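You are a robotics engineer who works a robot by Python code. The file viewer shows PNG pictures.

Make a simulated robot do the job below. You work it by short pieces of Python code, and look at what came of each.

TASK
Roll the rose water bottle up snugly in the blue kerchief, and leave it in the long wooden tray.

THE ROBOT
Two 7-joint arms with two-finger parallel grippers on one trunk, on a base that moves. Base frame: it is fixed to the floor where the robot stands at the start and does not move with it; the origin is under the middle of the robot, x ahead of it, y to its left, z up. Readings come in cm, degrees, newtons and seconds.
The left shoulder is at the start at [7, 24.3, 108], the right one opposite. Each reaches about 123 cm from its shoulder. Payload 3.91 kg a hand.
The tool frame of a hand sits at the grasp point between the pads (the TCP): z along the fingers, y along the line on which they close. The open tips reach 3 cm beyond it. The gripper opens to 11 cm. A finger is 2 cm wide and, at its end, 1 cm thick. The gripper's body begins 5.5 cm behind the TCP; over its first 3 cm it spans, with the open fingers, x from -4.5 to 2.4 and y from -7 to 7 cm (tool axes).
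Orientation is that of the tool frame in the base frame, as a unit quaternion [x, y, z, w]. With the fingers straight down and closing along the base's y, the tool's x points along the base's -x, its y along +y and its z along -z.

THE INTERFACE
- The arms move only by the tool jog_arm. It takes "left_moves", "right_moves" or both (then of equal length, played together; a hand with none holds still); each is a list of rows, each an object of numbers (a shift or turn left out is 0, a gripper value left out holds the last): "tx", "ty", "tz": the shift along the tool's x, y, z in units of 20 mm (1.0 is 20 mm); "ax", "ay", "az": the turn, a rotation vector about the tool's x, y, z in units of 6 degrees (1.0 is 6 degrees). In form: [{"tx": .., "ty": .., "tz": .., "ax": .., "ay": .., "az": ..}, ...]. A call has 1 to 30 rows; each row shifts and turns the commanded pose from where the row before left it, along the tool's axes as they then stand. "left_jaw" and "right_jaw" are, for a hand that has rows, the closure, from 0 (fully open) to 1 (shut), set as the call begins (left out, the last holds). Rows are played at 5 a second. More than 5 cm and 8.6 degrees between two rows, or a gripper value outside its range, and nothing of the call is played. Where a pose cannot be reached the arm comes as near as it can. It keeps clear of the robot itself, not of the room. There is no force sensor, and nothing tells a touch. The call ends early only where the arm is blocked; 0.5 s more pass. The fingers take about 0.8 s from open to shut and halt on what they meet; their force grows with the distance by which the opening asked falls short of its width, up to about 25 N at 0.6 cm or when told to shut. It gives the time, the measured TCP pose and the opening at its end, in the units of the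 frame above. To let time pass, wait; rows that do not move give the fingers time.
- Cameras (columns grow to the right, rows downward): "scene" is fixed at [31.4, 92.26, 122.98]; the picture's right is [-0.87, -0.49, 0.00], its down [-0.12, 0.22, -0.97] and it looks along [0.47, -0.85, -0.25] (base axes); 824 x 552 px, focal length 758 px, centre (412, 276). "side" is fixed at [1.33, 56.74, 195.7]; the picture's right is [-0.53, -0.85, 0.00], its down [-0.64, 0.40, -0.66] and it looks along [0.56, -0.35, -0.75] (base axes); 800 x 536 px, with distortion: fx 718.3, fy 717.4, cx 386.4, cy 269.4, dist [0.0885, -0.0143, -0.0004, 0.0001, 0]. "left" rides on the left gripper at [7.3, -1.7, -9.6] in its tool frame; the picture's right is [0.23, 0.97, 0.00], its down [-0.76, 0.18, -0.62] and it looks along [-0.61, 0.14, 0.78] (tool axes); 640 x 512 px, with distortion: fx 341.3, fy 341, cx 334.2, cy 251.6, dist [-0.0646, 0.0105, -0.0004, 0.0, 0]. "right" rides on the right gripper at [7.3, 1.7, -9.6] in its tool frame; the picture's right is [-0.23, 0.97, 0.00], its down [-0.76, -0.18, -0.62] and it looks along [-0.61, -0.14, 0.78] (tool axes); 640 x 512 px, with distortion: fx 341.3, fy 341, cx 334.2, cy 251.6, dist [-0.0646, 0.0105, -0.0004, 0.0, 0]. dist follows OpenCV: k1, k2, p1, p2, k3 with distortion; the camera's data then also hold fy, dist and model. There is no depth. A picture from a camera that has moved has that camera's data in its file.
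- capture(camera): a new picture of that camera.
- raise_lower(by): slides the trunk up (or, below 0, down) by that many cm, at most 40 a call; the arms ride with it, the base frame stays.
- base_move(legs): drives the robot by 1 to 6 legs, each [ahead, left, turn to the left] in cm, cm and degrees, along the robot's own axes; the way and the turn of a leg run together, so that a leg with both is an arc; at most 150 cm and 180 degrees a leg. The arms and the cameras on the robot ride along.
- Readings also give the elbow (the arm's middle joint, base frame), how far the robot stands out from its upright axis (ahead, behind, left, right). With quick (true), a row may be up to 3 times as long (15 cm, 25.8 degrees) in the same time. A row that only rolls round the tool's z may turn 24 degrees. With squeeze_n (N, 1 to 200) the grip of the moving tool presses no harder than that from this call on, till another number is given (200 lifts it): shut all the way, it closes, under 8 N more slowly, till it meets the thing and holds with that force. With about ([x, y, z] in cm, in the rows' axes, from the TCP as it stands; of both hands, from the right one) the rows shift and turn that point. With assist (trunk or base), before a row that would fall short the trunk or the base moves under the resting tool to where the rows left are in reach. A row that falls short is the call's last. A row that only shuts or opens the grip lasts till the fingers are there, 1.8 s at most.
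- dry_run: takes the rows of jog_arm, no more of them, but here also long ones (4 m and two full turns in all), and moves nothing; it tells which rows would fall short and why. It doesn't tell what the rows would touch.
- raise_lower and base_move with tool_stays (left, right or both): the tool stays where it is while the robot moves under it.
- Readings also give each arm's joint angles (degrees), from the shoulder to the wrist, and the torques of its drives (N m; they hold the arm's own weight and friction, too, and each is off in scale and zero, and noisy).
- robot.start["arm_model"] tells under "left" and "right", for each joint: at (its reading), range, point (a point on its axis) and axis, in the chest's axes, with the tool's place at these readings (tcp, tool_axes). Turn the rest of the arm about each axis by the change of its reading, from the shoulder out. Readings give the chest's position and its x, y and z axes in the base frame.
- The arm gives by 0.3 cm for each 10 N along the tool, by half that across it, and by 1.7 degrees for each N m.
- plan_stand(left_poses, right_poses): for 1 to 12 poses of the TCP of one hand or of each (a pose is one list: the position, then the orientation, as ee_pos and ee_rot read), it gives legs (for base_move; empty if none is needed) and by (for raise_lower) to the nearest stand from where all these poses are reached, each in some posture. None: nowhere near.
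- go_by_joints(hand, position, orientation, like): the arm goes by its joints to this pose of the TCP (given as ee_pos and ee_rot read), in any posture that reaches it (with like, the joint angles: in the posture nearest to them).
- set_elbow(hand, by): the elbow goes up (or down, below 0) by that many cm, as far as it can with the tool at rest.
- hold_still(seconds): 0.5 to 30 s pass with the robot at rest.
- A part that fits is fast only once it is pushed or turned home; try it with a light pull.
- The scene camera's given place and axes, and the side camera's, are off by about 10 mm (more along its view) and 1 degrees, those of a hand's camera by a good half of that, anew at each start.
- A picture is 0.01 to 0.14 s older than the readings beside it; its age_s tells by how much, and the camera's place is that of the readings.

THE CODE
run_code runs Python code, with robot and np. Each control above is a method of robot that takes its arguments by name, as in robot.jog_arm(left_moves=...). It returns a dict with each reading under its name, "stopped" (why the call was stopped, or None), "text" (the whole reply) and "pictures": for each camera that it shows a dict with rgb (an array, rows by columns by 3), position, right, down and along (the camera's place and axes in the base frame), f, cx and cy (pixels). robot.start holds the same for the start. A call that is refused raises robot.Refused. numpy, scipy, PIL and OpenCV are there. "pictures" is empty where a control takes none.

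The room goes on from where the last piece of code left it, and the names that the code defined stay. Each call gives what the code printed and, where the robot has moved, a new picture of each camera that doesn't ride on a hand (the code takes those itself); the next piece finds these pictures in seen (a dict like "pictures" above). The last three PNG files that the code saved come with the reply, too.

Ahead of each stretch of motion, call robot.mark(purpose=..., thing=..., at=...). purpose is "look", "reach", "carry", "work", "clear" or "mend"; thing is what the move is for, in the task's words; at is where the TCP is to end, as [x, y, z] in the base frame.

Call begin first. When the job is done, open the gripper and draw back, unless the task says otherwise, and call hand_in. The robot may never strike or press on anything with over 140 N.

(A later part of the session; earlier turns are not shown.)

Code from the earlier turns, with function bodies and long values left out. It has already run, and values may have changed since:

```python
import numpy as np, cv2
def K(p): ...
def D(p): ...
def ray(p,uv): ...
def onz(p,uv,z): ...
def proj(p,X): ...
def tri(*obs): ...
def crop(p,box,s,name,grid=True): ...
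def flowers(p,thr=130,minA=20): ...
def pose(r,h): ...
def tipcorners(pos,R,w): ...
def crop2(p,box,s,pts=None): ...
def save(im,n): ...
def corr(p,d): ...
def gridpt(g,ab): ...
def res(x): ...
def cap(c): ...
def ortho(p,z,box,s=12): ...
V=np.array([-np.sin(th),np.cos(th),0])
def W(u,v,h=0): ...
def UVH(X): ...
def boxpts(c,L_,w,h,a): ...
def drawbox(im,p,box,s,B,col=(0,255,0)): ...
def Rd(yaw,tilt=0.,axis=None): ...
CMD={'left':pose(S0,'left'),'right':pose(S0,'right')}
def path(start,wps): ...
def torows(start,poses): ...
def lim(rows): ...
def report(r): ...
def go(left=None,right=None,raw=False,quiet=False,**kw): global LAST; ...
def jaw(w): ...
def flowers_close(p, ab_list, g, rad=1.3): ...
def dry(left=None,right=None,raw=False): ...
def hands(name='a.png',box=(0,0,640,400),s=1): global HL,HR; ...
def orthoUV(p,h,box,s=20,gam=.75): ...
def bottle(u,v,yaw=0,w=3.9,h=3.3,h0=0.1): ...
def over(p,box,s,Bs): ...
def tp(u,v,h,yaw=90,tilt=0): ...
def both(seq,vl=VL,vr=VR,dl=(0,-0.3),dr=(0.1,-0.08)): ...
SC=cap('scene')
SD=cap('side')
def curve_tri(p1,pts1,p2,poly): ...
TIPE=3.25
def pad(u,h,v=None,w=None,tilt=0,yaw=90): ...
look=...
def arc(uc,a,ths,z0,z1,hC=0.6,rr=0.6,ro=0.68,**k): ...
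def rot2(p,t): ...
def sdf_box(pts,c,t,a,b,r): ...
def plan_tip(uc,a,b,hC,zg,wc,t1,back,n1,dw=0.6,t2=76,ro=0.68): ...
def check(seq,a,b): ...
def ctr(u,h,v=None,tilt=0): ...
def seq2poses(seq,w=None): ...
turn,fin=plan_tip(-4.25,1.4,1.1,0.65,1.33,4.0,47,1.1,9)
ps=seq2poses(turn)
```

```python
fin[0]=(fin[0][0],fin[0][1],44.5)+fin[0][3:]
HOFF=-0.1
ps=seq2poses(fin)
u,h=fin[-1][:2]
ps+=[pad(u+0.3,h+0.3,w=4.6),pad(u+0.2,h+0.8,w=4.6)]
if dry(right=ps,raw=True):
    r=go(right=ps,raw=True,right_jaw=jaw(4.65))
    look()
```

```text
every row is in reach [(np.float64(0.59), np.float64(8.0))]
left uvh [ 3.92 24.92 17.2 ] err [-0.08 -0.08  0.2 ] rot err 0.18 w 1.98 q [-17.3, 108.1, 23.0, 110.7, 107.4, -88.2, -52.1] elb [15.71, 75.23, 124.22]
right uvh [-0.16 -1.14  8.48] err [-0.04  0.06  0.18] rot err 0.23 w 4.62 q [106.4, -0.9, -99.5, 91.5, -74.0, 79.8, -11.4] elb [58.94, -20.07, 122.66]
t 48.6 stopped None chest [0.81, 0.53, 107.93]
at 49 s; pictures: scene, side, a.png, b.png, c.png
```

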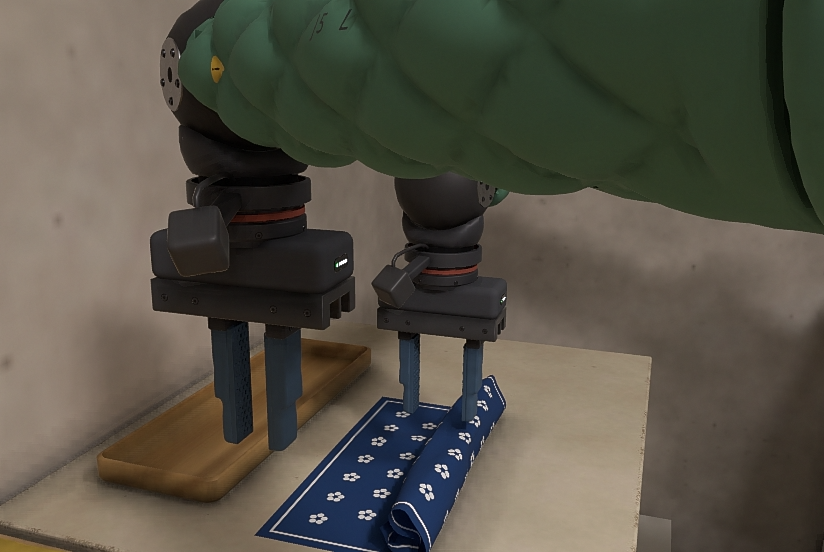

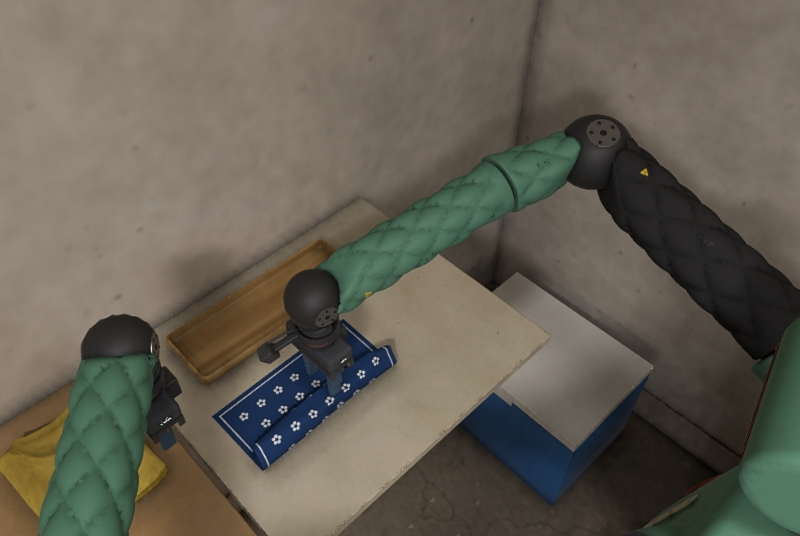

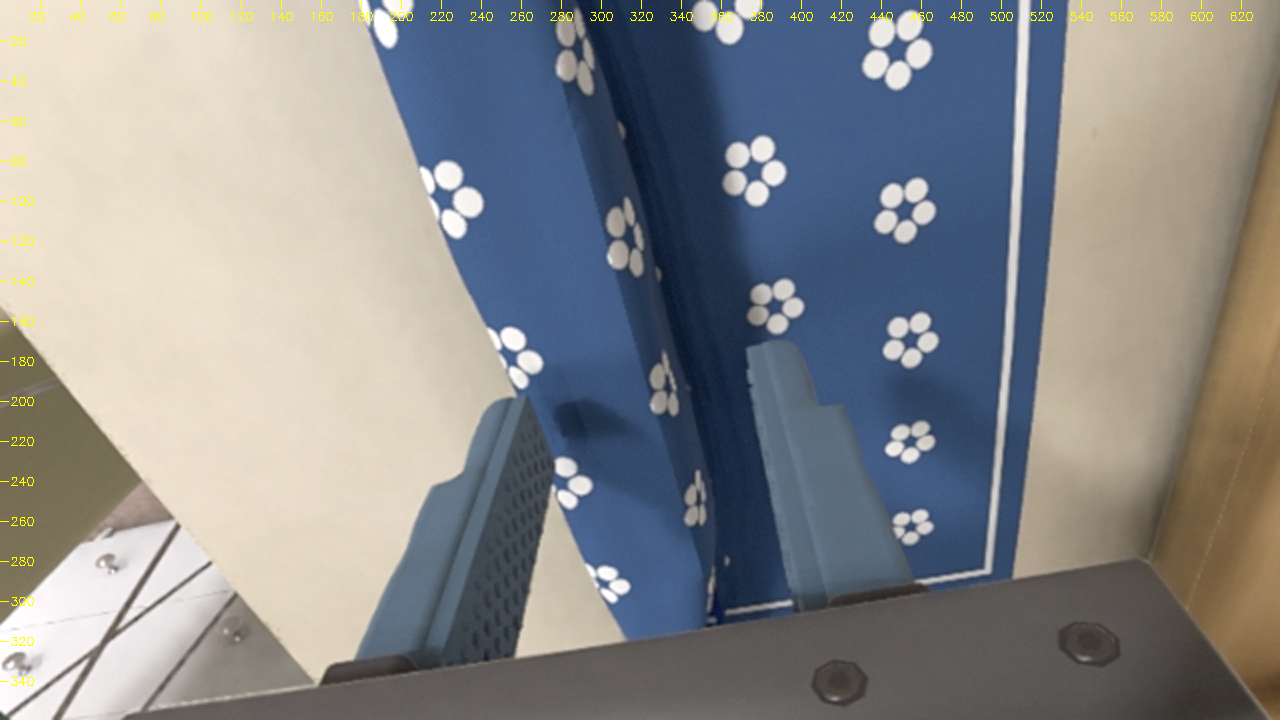

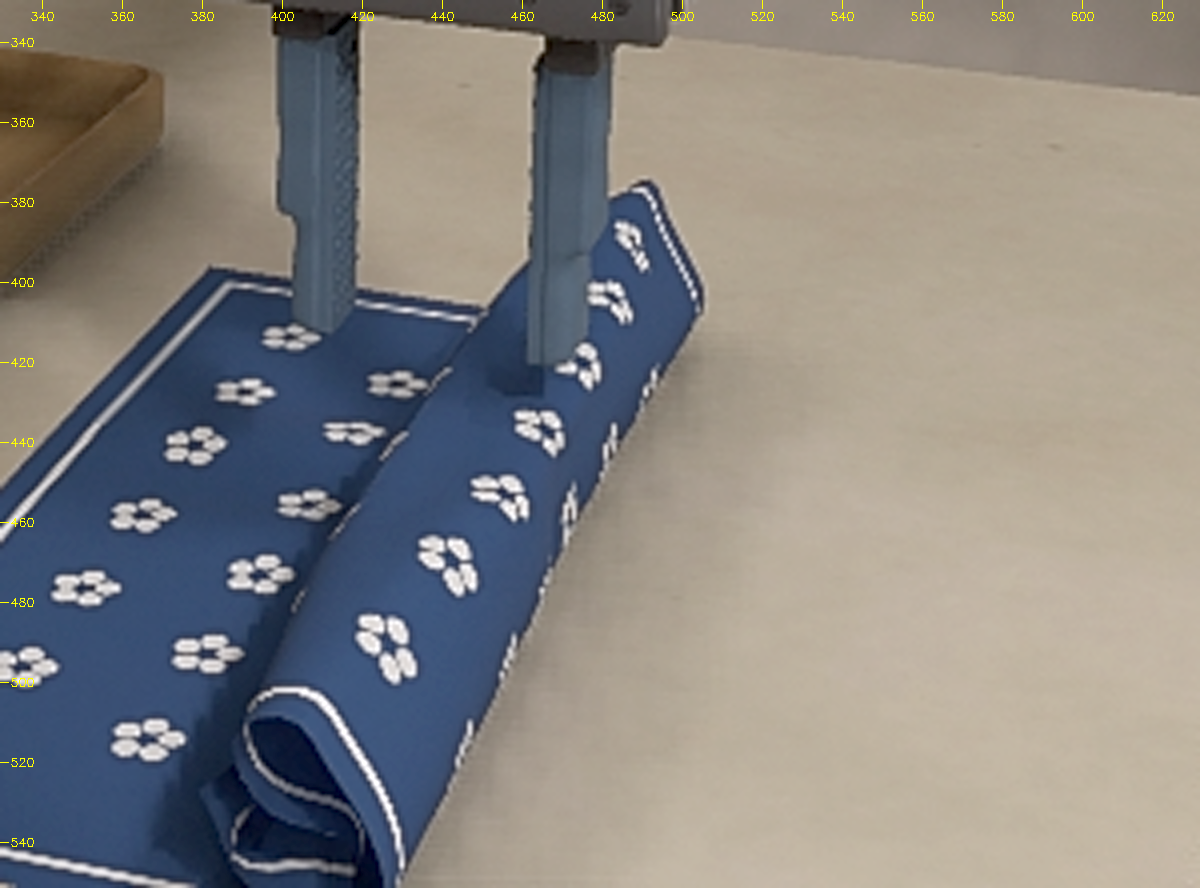

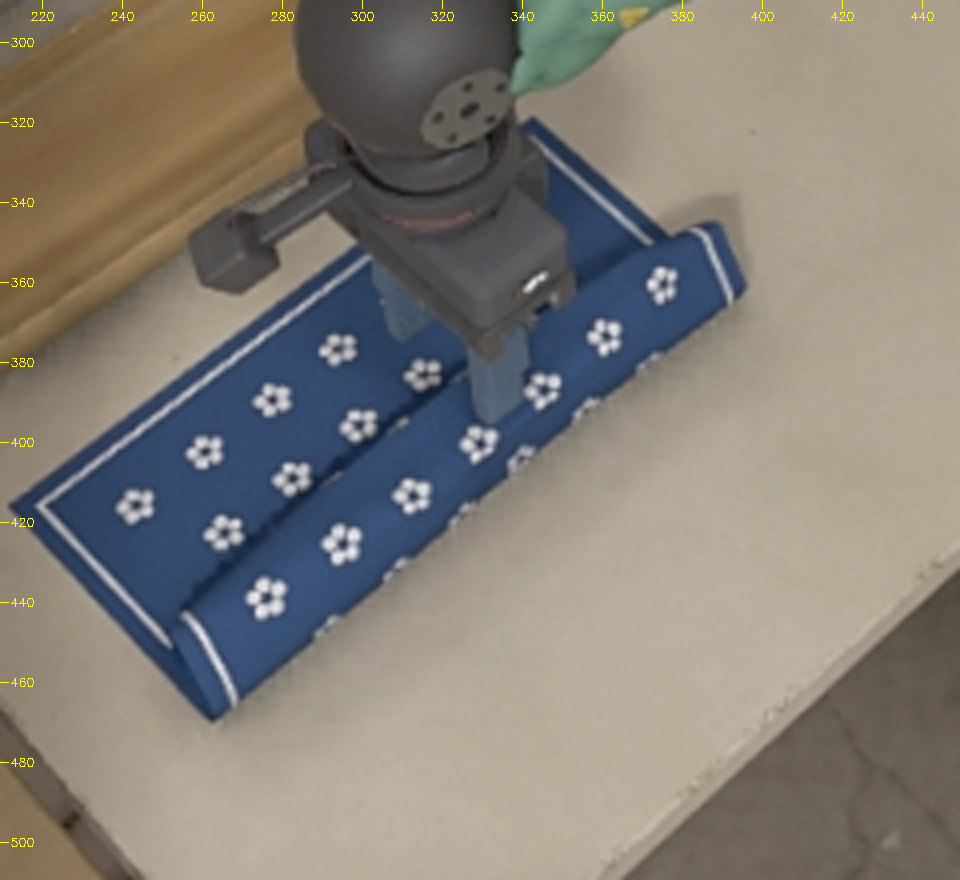

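```python
fl=[[(SC,(455,453)),(SD,(312.5,413)),(HR,(223,99))],[(SC,(464.5,437)),(SD,(329,400)),(HR,(253,178))],[(SC,(475.5,420.5)),(SD,(345,387)),(HR,(280,240))],[(SC,(482,404.5)),(SD,(361,373.5)),(HR,(302,291))],[(SC,(442,471)),(SD,(295,425.5))],[(SC,(426,491.5)),(SD,(276,439))],[(SC,(487,390.5)),(SD,(375,361))]]
for o in fl:
    X,e=tri(*o);print(UVH(X),e)
for uv in [(376,85),(387,152),(447,24),(452,104),(454,169),(532,10),(507,280)]: print(UVH(onz(HR,uv,86.8)))
Bs=bottle(-0.9,-1.5,0,w=3.3,h=3.9,h0=.15)
save(over(HR,(140,0,440,330),3,Bs[:1]),'a.png');save(over(SC,(370,360,530,552),5,Bs[:1]),'b.png')
```

```text
[-3.08  3.58  4.11] [0.03, 0.04, 0.05]
[-3.09  0.03  4.05] [0.05, 0.07, 0.06]
[-3.1  -3.62  4.07] [0.1, 0.07, 0.06]
[-2.95 -7.36  4.15] [0.01, 0.03, 0.04]
[-2.91  7.06  4.12] [0.03, 0.03]
[-2.68 10.76  4.16] [0.01, 0.01]
[ -2.71 -10.87   4.25] [0.05, 0.05]
[ 3.23  1.8  -0.07]
[ 3.28 -1.83 -0.07]
[ 6.86  3.73 -0.07]
[ 6.96  0.04 -0.07]
[ 6.97 -3.7  -0.07]
[10.74  3.53 -0.07]
[ 10.77 -13.62  -0.07]
at 49 s; pictures: a.png, b.png
```

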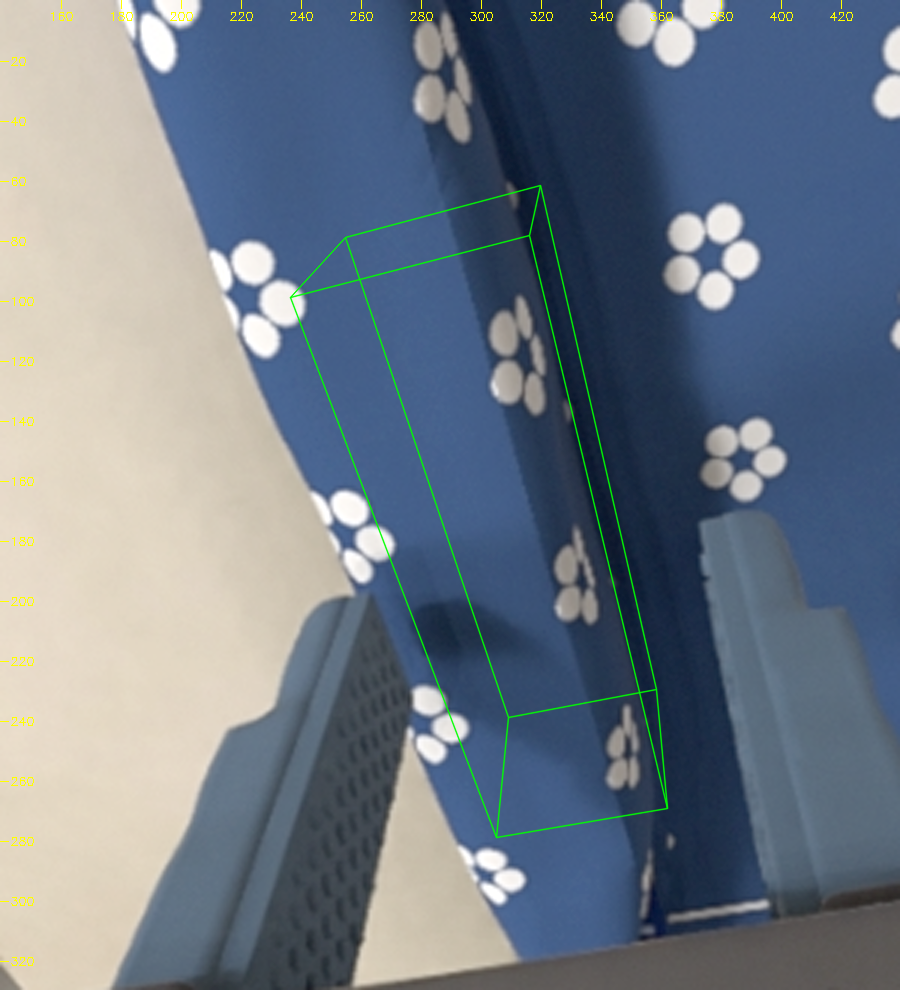

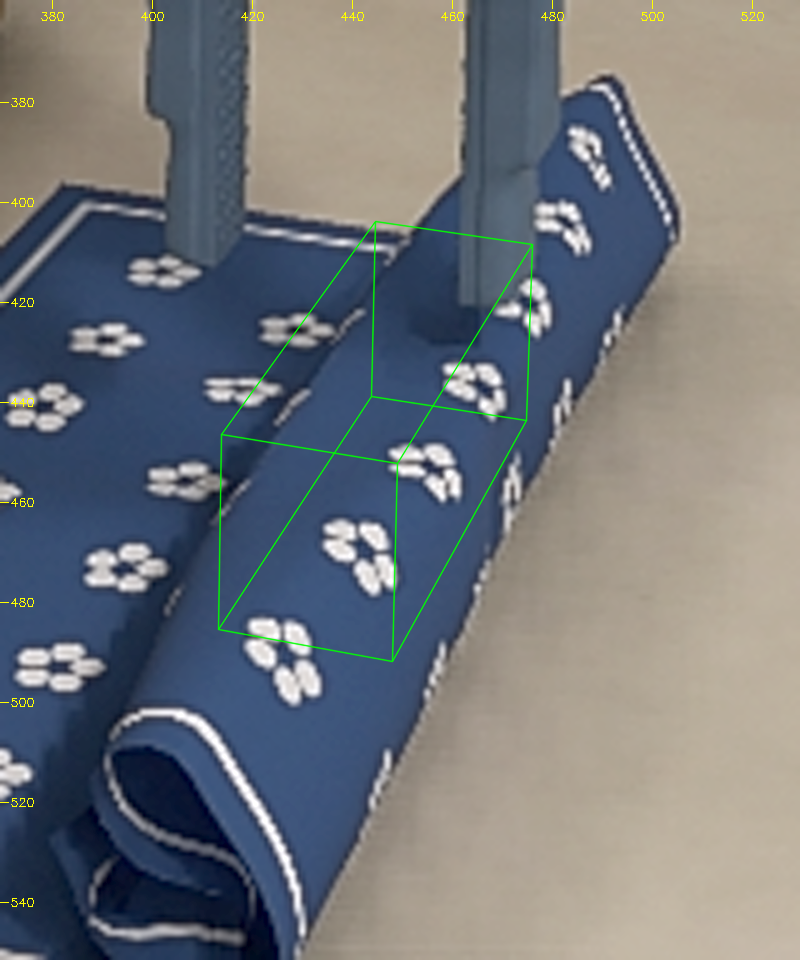

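```python
def onv(p,uv,v):
    o,d=ray(p,uv);t=(v-UVH(o)[1])/(d@V);return UVH(o+t*d)
for uv,v in [((311,118),1.8),((331.5,192),-1.88),((347,249),-5.53)]: print('r5',onv(HR,uv,v))
for uv,v in [((472,459),1.8),((482,441),-1.85)]: print('r3 (rear face)',onv(SC,uv,v))
print(UVH(tri((SC,(472.5,458)),(SD,(339.5,404.5)))[0]),UVH(tri((SC,(482.5,441)),(SD,(356,391)))[0]))
turn,fin=plan_tip(-1.7,1.1,1.4,0.75,1.8,3.45,34,0.4,7,t2=64)
check(turn,1.1,1.4);print();check(fin,1.1,1.4)
```

```text
r5 [0.03 1.8  3.09]
r5 [ 0.09 -1.88  3.24]
r5 [ 0.12 -5.53  3.27]
r3 (rear face) [-4.25  1.8   2.85]
r3 (rear face) [-4.31 -1.85  2.93]
[-3.44 -1.84  1.01] [-3.48 -5.65  1.04]
tilt 0 bottle 0  edge -3.42 2.55 | front finger gap 0.08, lowest 2.55 | body corner [ 3.9  11.25]
tilt 3 bottle 3  edge -3.32 2.71 | front finger gap 0.08, lowest 2.45 | body corner [ 4.51 10.97]
tilt 8 bottle 8  edge -3.15 2.94 | front finger gap 0.07, lowest 2.30 | body corner [ 5.35 10.5 ]
tilt 14 bottle 14  edge -2.92 3.18 | front finger gap 0.07, lowest 2.10 | body corner [6.28 9.85]
tilt 20 bottle 20  edge -2.66 3.41 | front finger gap 0.07, lowest 1.88 | body corner [7.2  9.07]
tilt 26 bottle 26  edge -2.39 3.60 | front finger gap 0.07, lowest 1.66 | body corner [7.98 8.25]
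tilt 31 bottle 31  edge -2.15 3.74 | front finger gap 0.07, lowest 1.47 | body corner [8.58 7.49]
tilt 34 bottle 34  edge -1.98 3.82 | front finger gap 0.07, lowest 1.33 | body corner [8.96 6.94]

tilt 33 bottle 34  edge -2.03 3.85 | front finger gap 0.61, lowest 1.08 | body corner [9.12 6.94]
tilt 28 bottle 34  edge -2.03 3.85 | front finger gap 0.55, lowest 1.47 | body corner [8.81 7.91]
tilt 22 bottle 34  edge -2.03 3.85 | front finger gap 0.48, lowest 1.93 | body corner [8.34 8.99]
tilt 17 bottle 35  edge -1.96 3.88 | front finger gap 0.45, lowest 2.43 | body corner [ 7.84 10.03]
tilt 11 bottle 42  edge -1.53 4.01 | front finger gap 0.67, lowest 3.06 | body corner [ 7.6  11.12]
tilt 6 bottle 50  edge -0.91 4.12 | front finger gap 1.30, lowest 3.61 | body corner [ 7.55 12.  ]
tilt 2 bottle 58  edge -0.39 4.15 | front finger gap 1.80, lowest 3.95 | body corner [ 7.56 12.55]
tilt 0 bottle 64  edge 0.03 4.13 | front finger gap 2.09, lowest 4.13 | body corner [ 7.65 12.83]
at 49 s; pictures: none, as the robot has not moved
```

```python
HOFF=-0.08
robot.mark(purpose='work',thing='roll the rose water bottle up in the blue kerchief, second quarter turn',at=list(map(float,ctr(2.2,4.6)[0])))
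r=go(right=[(2,*ctr(-1.5,4.8)),(5,*ctr(-1.7,2.45))],right_jaw=jaw(5.4),quiet=True)
r=go(right=[(1,*ctr(-1.7,2.45))],right_jaw=1.0)
w=r['right_width'];hnow=UVH(r['right_ee_pos'])[2]-TIPE;print(w,hnow)
if 3.2<w<3.8:
    turn,fin=plan_tip(-1.7,1.1,1.4,0.72,2.45-0.72,w,35,0.4,7,dw=1.0,t2=66)
    ps=seq2poses(turn)
    r=go(right=ps[1:],raw=True)
look()
```

```text
left uvh [ 3.93 24.93 17.19] err [-0.07 -0.07  0.19] rot err 0.18 w 1.98 q [-17.3, 108.1, 23.0, 110.6, 107.4, -88.2, -52.2] elb [15.71, 75.23, 124.22]
right uvh [-1.75 -1.07  5.95] err [-0.13  0.13  0.33] rot err 0.51 w 3.37 q [105.8, -0.9, -101.2, 93.9, -75.0, 77.6, -8.9] elb [59.17, -19.82, 122.37]
t 51.4 stopped None chest [0.81, 0.53, 107.89]
3.37 2.6999999999999886
left uvh [ 3.94 24.92 17.18] err [-0.06 -0.08  0.18] rot err 0.18 w 1.98 q [-17.2, 108.1, 23.0, 110.7, 107.4, -88.3, -52.1] elb [15.39, 75.06, 124.45]
right uvh [ 1.3  -1.25  5.65] err [-0.11 -0.05  0.3 ] rot err 0.16 w 3.37 q [95.6, -5.0, -96.4, 72.8, -50.9, 98.8, -22.8] elb [60.37, -15.67, 112.8]
t 53.3 stopped None chest [0.91, 0.71, 107.83]
at 54 s; pictures: scene, side, a.png, b.png, c.png
```

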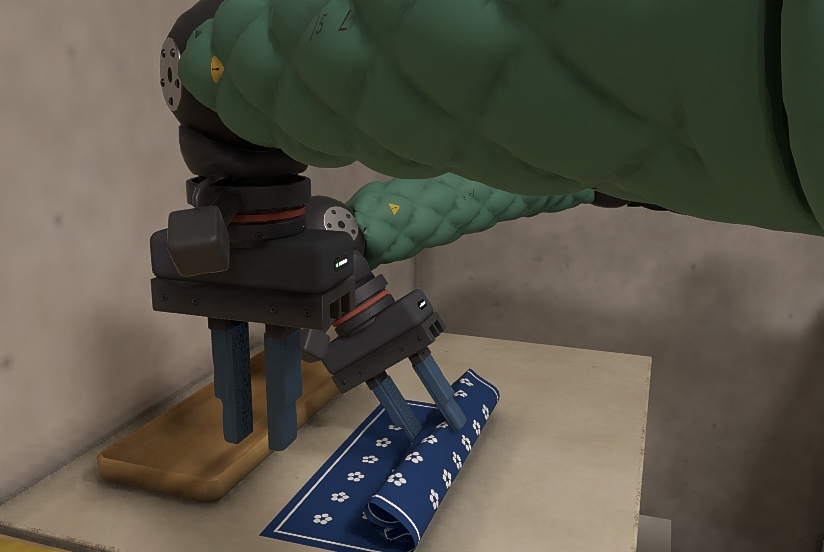

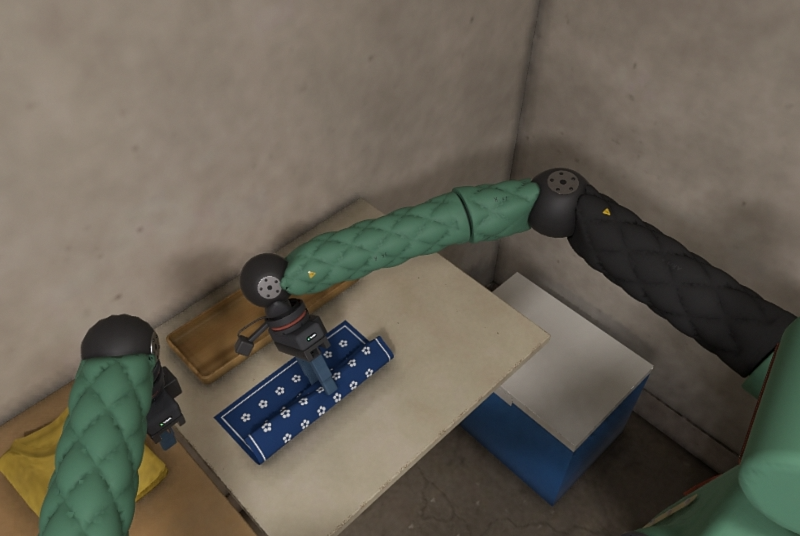

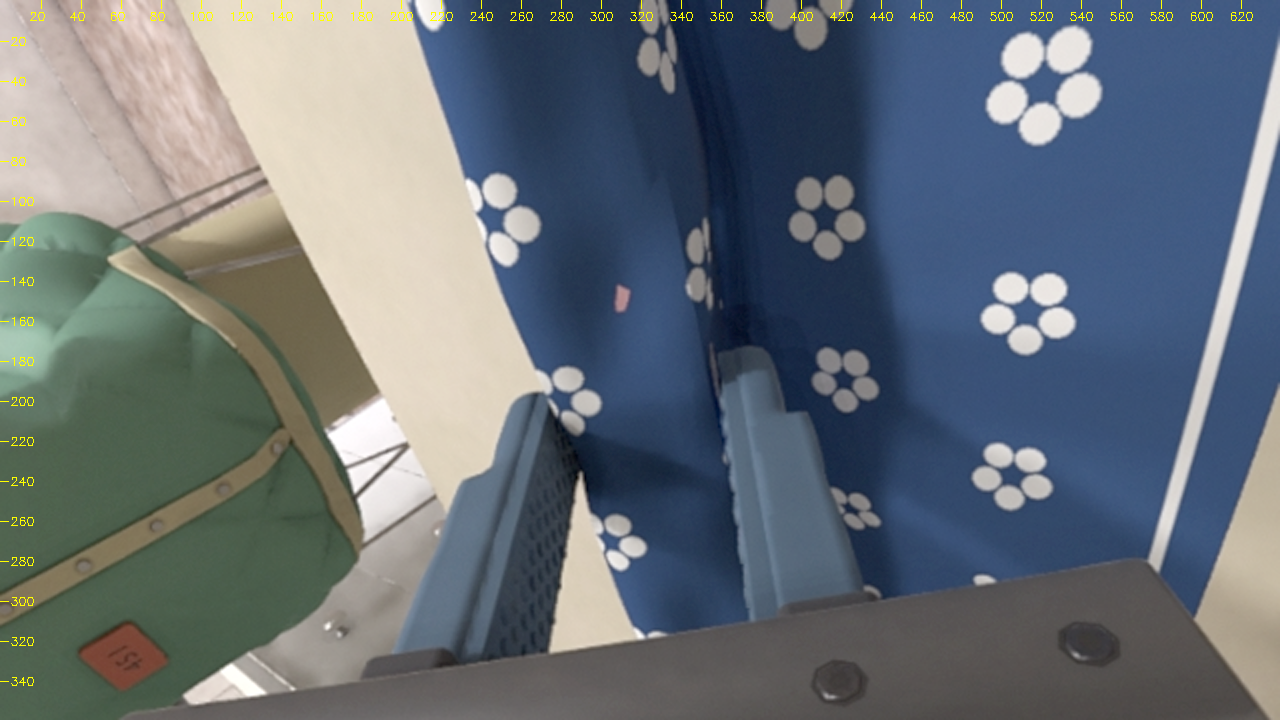

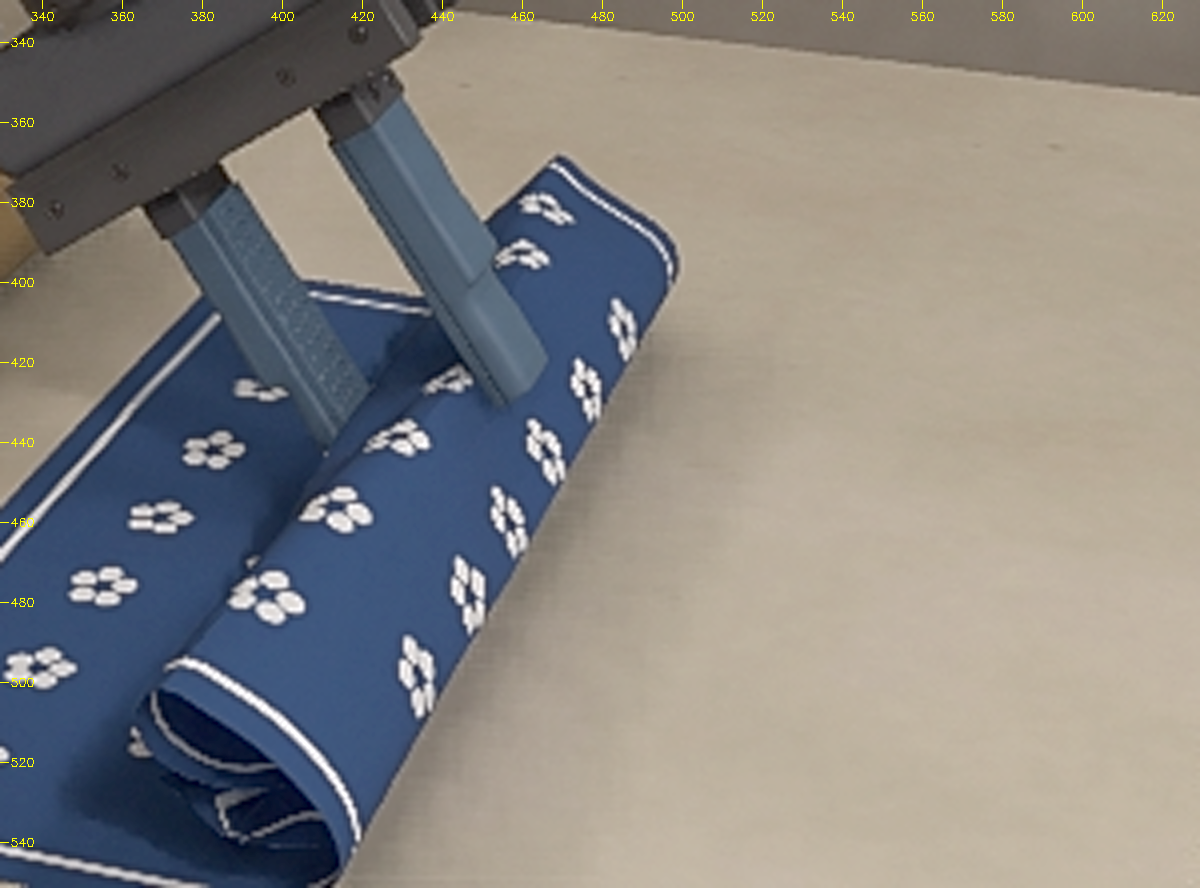

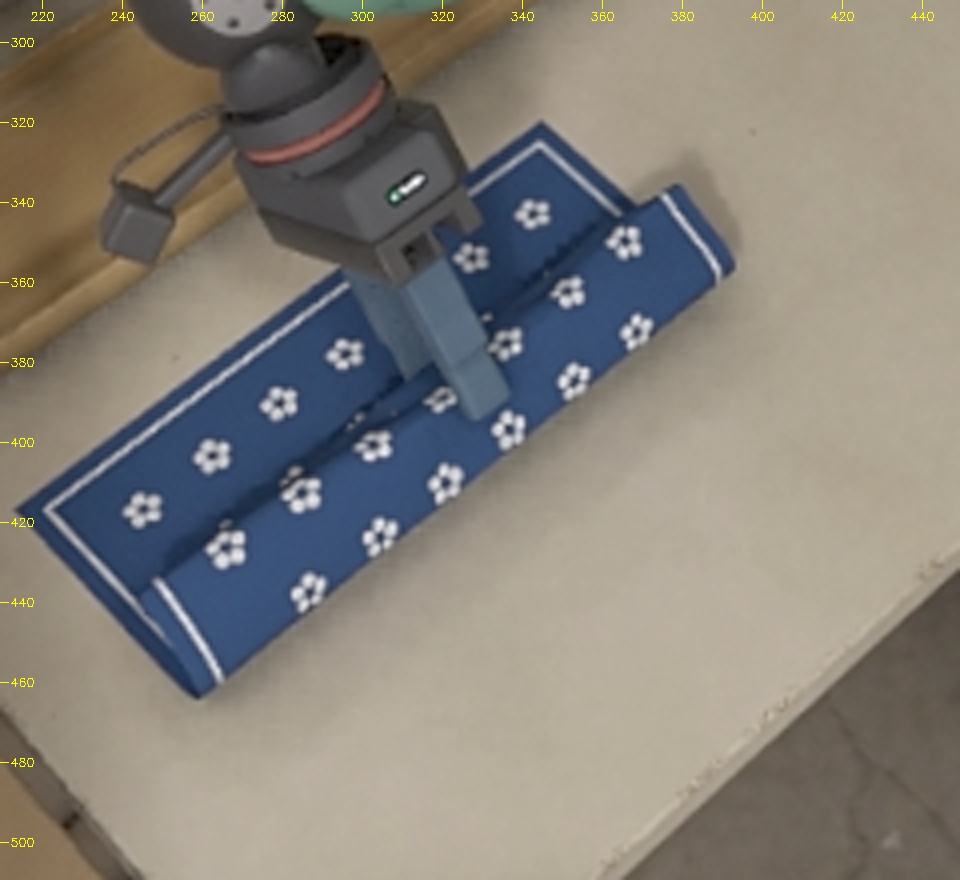

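```python
HOFF=-0.15
ps=seq2poses(fin)
u,h=fin[-1][:2]
ps+=[pad(u+0.4,h+0.3,w=fin[-1][3])]
if dry(right=ps,raw=True):
    r=go(right=ps,raw=True,right_jaw=jaw(fin[-1][3]+0.03))
    look(box=(300,330,600,552))
```

```text
every row is in reach [(np.float64(0.51), np.float64(5.96))]
left uvh [ 3.95 24.91 17.19] err [-0.05 -0.09  0.19] rot err 0.18 w 1.98 q [-17.3, 108.1, 23.0, 110.6, 107.4, -88.2, -52.1] elb [15.68, 75.04, 124.25]
right uvh [ 2.57 -1.34  7.65] err [-0.19 -0.14  0.2 ] rot err 0.27 w 4.39 q [105.9, -1.7, -100.7, 87.8, -73.6, 79.6, -14.4] elb [59.24, -18.56, 122.12]
t 55.7 stopped None chest [0.88, 0.68, 107.83]
at 56 s; pictures: scene, side, a.png, b.png, c.png
```

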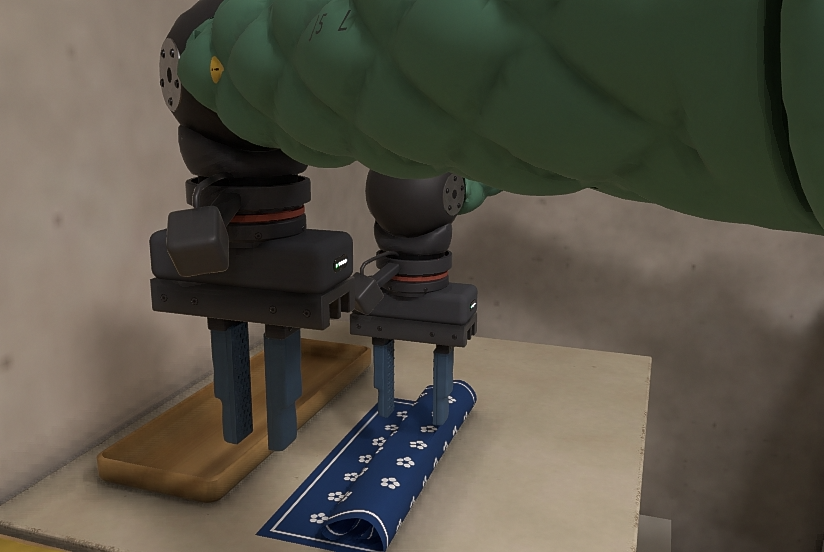

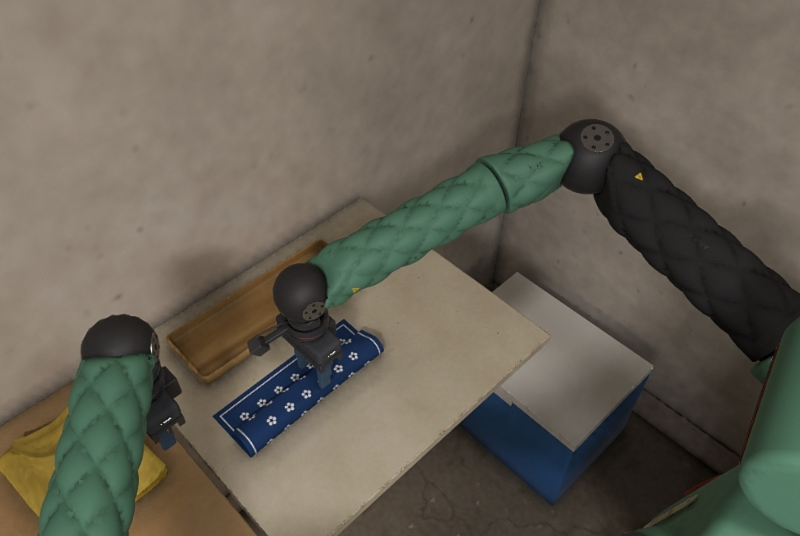

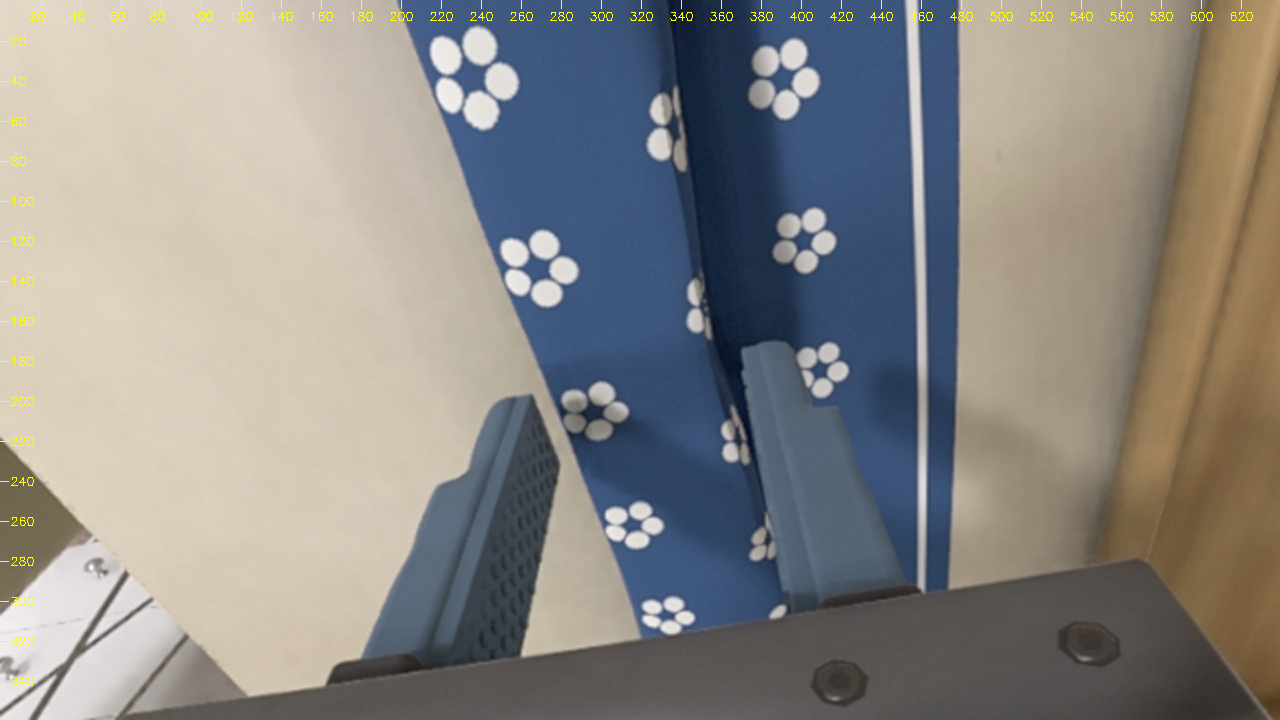

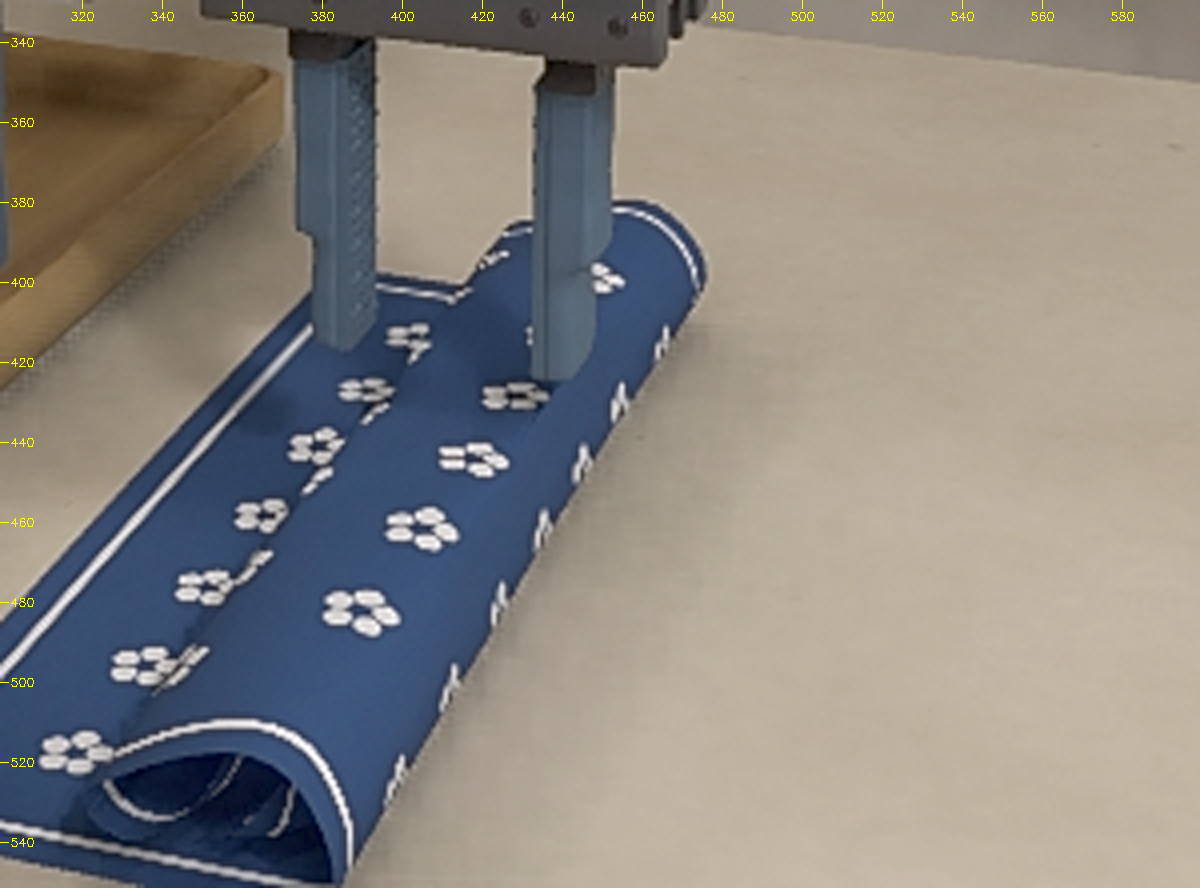

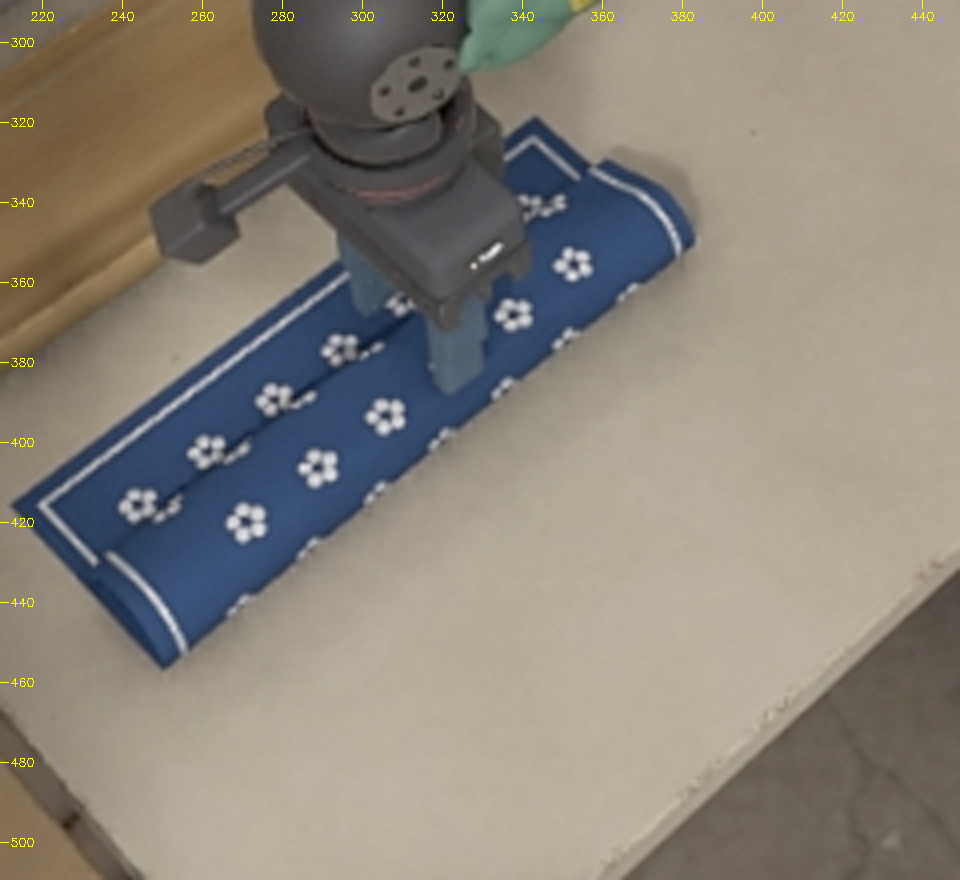

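```python
fl=[[(SC,(405,461.5)),(SD,(289,406.5)),(HR,(236,39))],[(SC,(418,444.5)),(SD,(305.7,393.3)),(HR,(269,133.5))],[(SC,(428,428.5)),(HR,(296.5,205))],[(SD,(337.7,368)),(HR,(316,262))],[(SC,(390,482.5)),(SD,(271,420))]]
for o in fl:
    X,e=tri(*o);print(UVH(X),e)
for uv,v in [((335,64),3.6),((350,154),0),((368,218),-3.65),((383,269),-7.35)]: print('r4',onv(HR,uv,v))
for uv in [(391,39),(401,119),(478,20),(474,280)]: print(UVH(onz(HR,uv,86.8)))
print('rear',UVH(tri((SC,(435,462)),(SD,(320,399.5)))[0]),UVH(tri((SC,(445,446)),(SD,(336,386.5)))[0]))
Bs=bottle(2.1,-1.5,0,w=3.9,h=3.3,h0=.15)
save(over(HR,(140,0,440,330),3,Bs[:1]),'a.png')
```

```text
[1.02 5.27 3.35] [0.06, 0.05, 0.06]
[1.02 1.68 3.32] [0.08, 0.03, 0.05]
[ 1.13 -1.91  3.28] [0.05, 0.05]
[ 1.15 -5.57  3.25] [0.04, 0.04]
[1.02 9.03 3.35] [0.03, 0.03]
r4 [4.33 3.6  3.23]
r4 [ 4.15 -0.    3.2 ]
r4 [ 4.34 -3.65  2.84]
r4 [ 4.58 -7.35  2.67]
[ 6.86  3.53 -0.07]
[ 6.86 -0.09 -0.07]
[10.67  3.47 -0.07]
[ 10.64 -12.28  -0.07]
rear [-0.24 -0.13  0.85] [-0.14 -3.88  0.72]
at 56 s; pictures: a.png
```

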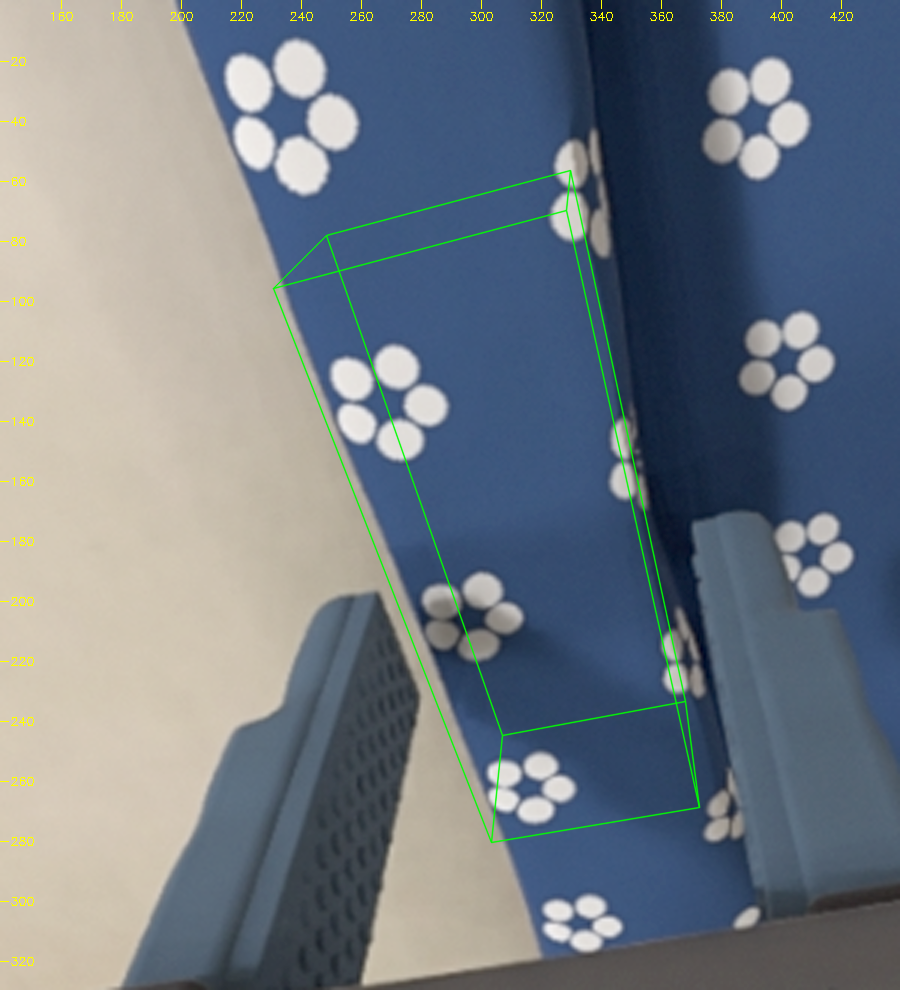

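```python
HOFF=-0.15
robot.mark(purpose='work',thing='roll the rose water bottle up in the blue kerchief, third quarter turn',at=list(map(float,ctr(6.2,5.1)[0])))
r=go(right=[(2,*ctr(2.2,4.2)),(5,*ctr(2.1,1.98))],right_jaw=jaw(6.0),quiet=True)
r=go(right=[(1,*ctr(2.1,1.98))],right_jaw=1.0)
w=r['right_width'];hnow=UVH(r['right_ee_pos'])[2]-TIPE;print(w,hnow)
if 3.8<w<4.4:
    turn,fin=plan_tip(2.1,1.4,1.1,0.65,1.33,w,47,0.5,9)
    ps=seq2poses(turn)
    r=go(right=ps[1:],raw=True)
look(box=(280,330,580,552))
```

```text
left uvh [ 3.93 24.93 17.19] err [-0.07 -0.07  0.19] rot err 0.18 w 1.98 q [-17.3, 108.1, 23.0, 110.6, 107.4, -88.2, -52.1] elb [15.68, 75.04, 124.25]
right uvh [ 2.06 -1.36  5.21] err [-0.12 -0.16  0.13] rot err 0.21 w 3.99 q [104.8, -1.7, -101.8, 88.9, -75.2, 78.1, -13.3] elb [59.28, -19.13, 120.8]
t 58.6 stopped None chest [0.86, 0.68, 107.83]
3.99 1.9599999999999937
left uvh [ 3.96 24.92 17.16] err [-0.04 -0.08  0.16] rot err 0.18 w 1.98 q [-17.2, 108.0, 23.0, 110.8, 107.4, -88.3, -52.0] elb [15.78, 75.22, 124.34]
right uvh [ 5.99 -1.17  5.02] err [0.02 0.03 0.37] rot err 0.33 w 4.0 q [92.1, -10.3, -96.4, 56.8, -44.4, 110.3, -28.4] elb [59.41, -10.95, 109.57]
t 60.7 stopped None chest [0.94, 0.75, 107.87]
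at 61 s; pictures: scene, side, a.png, b.png, c.png
```

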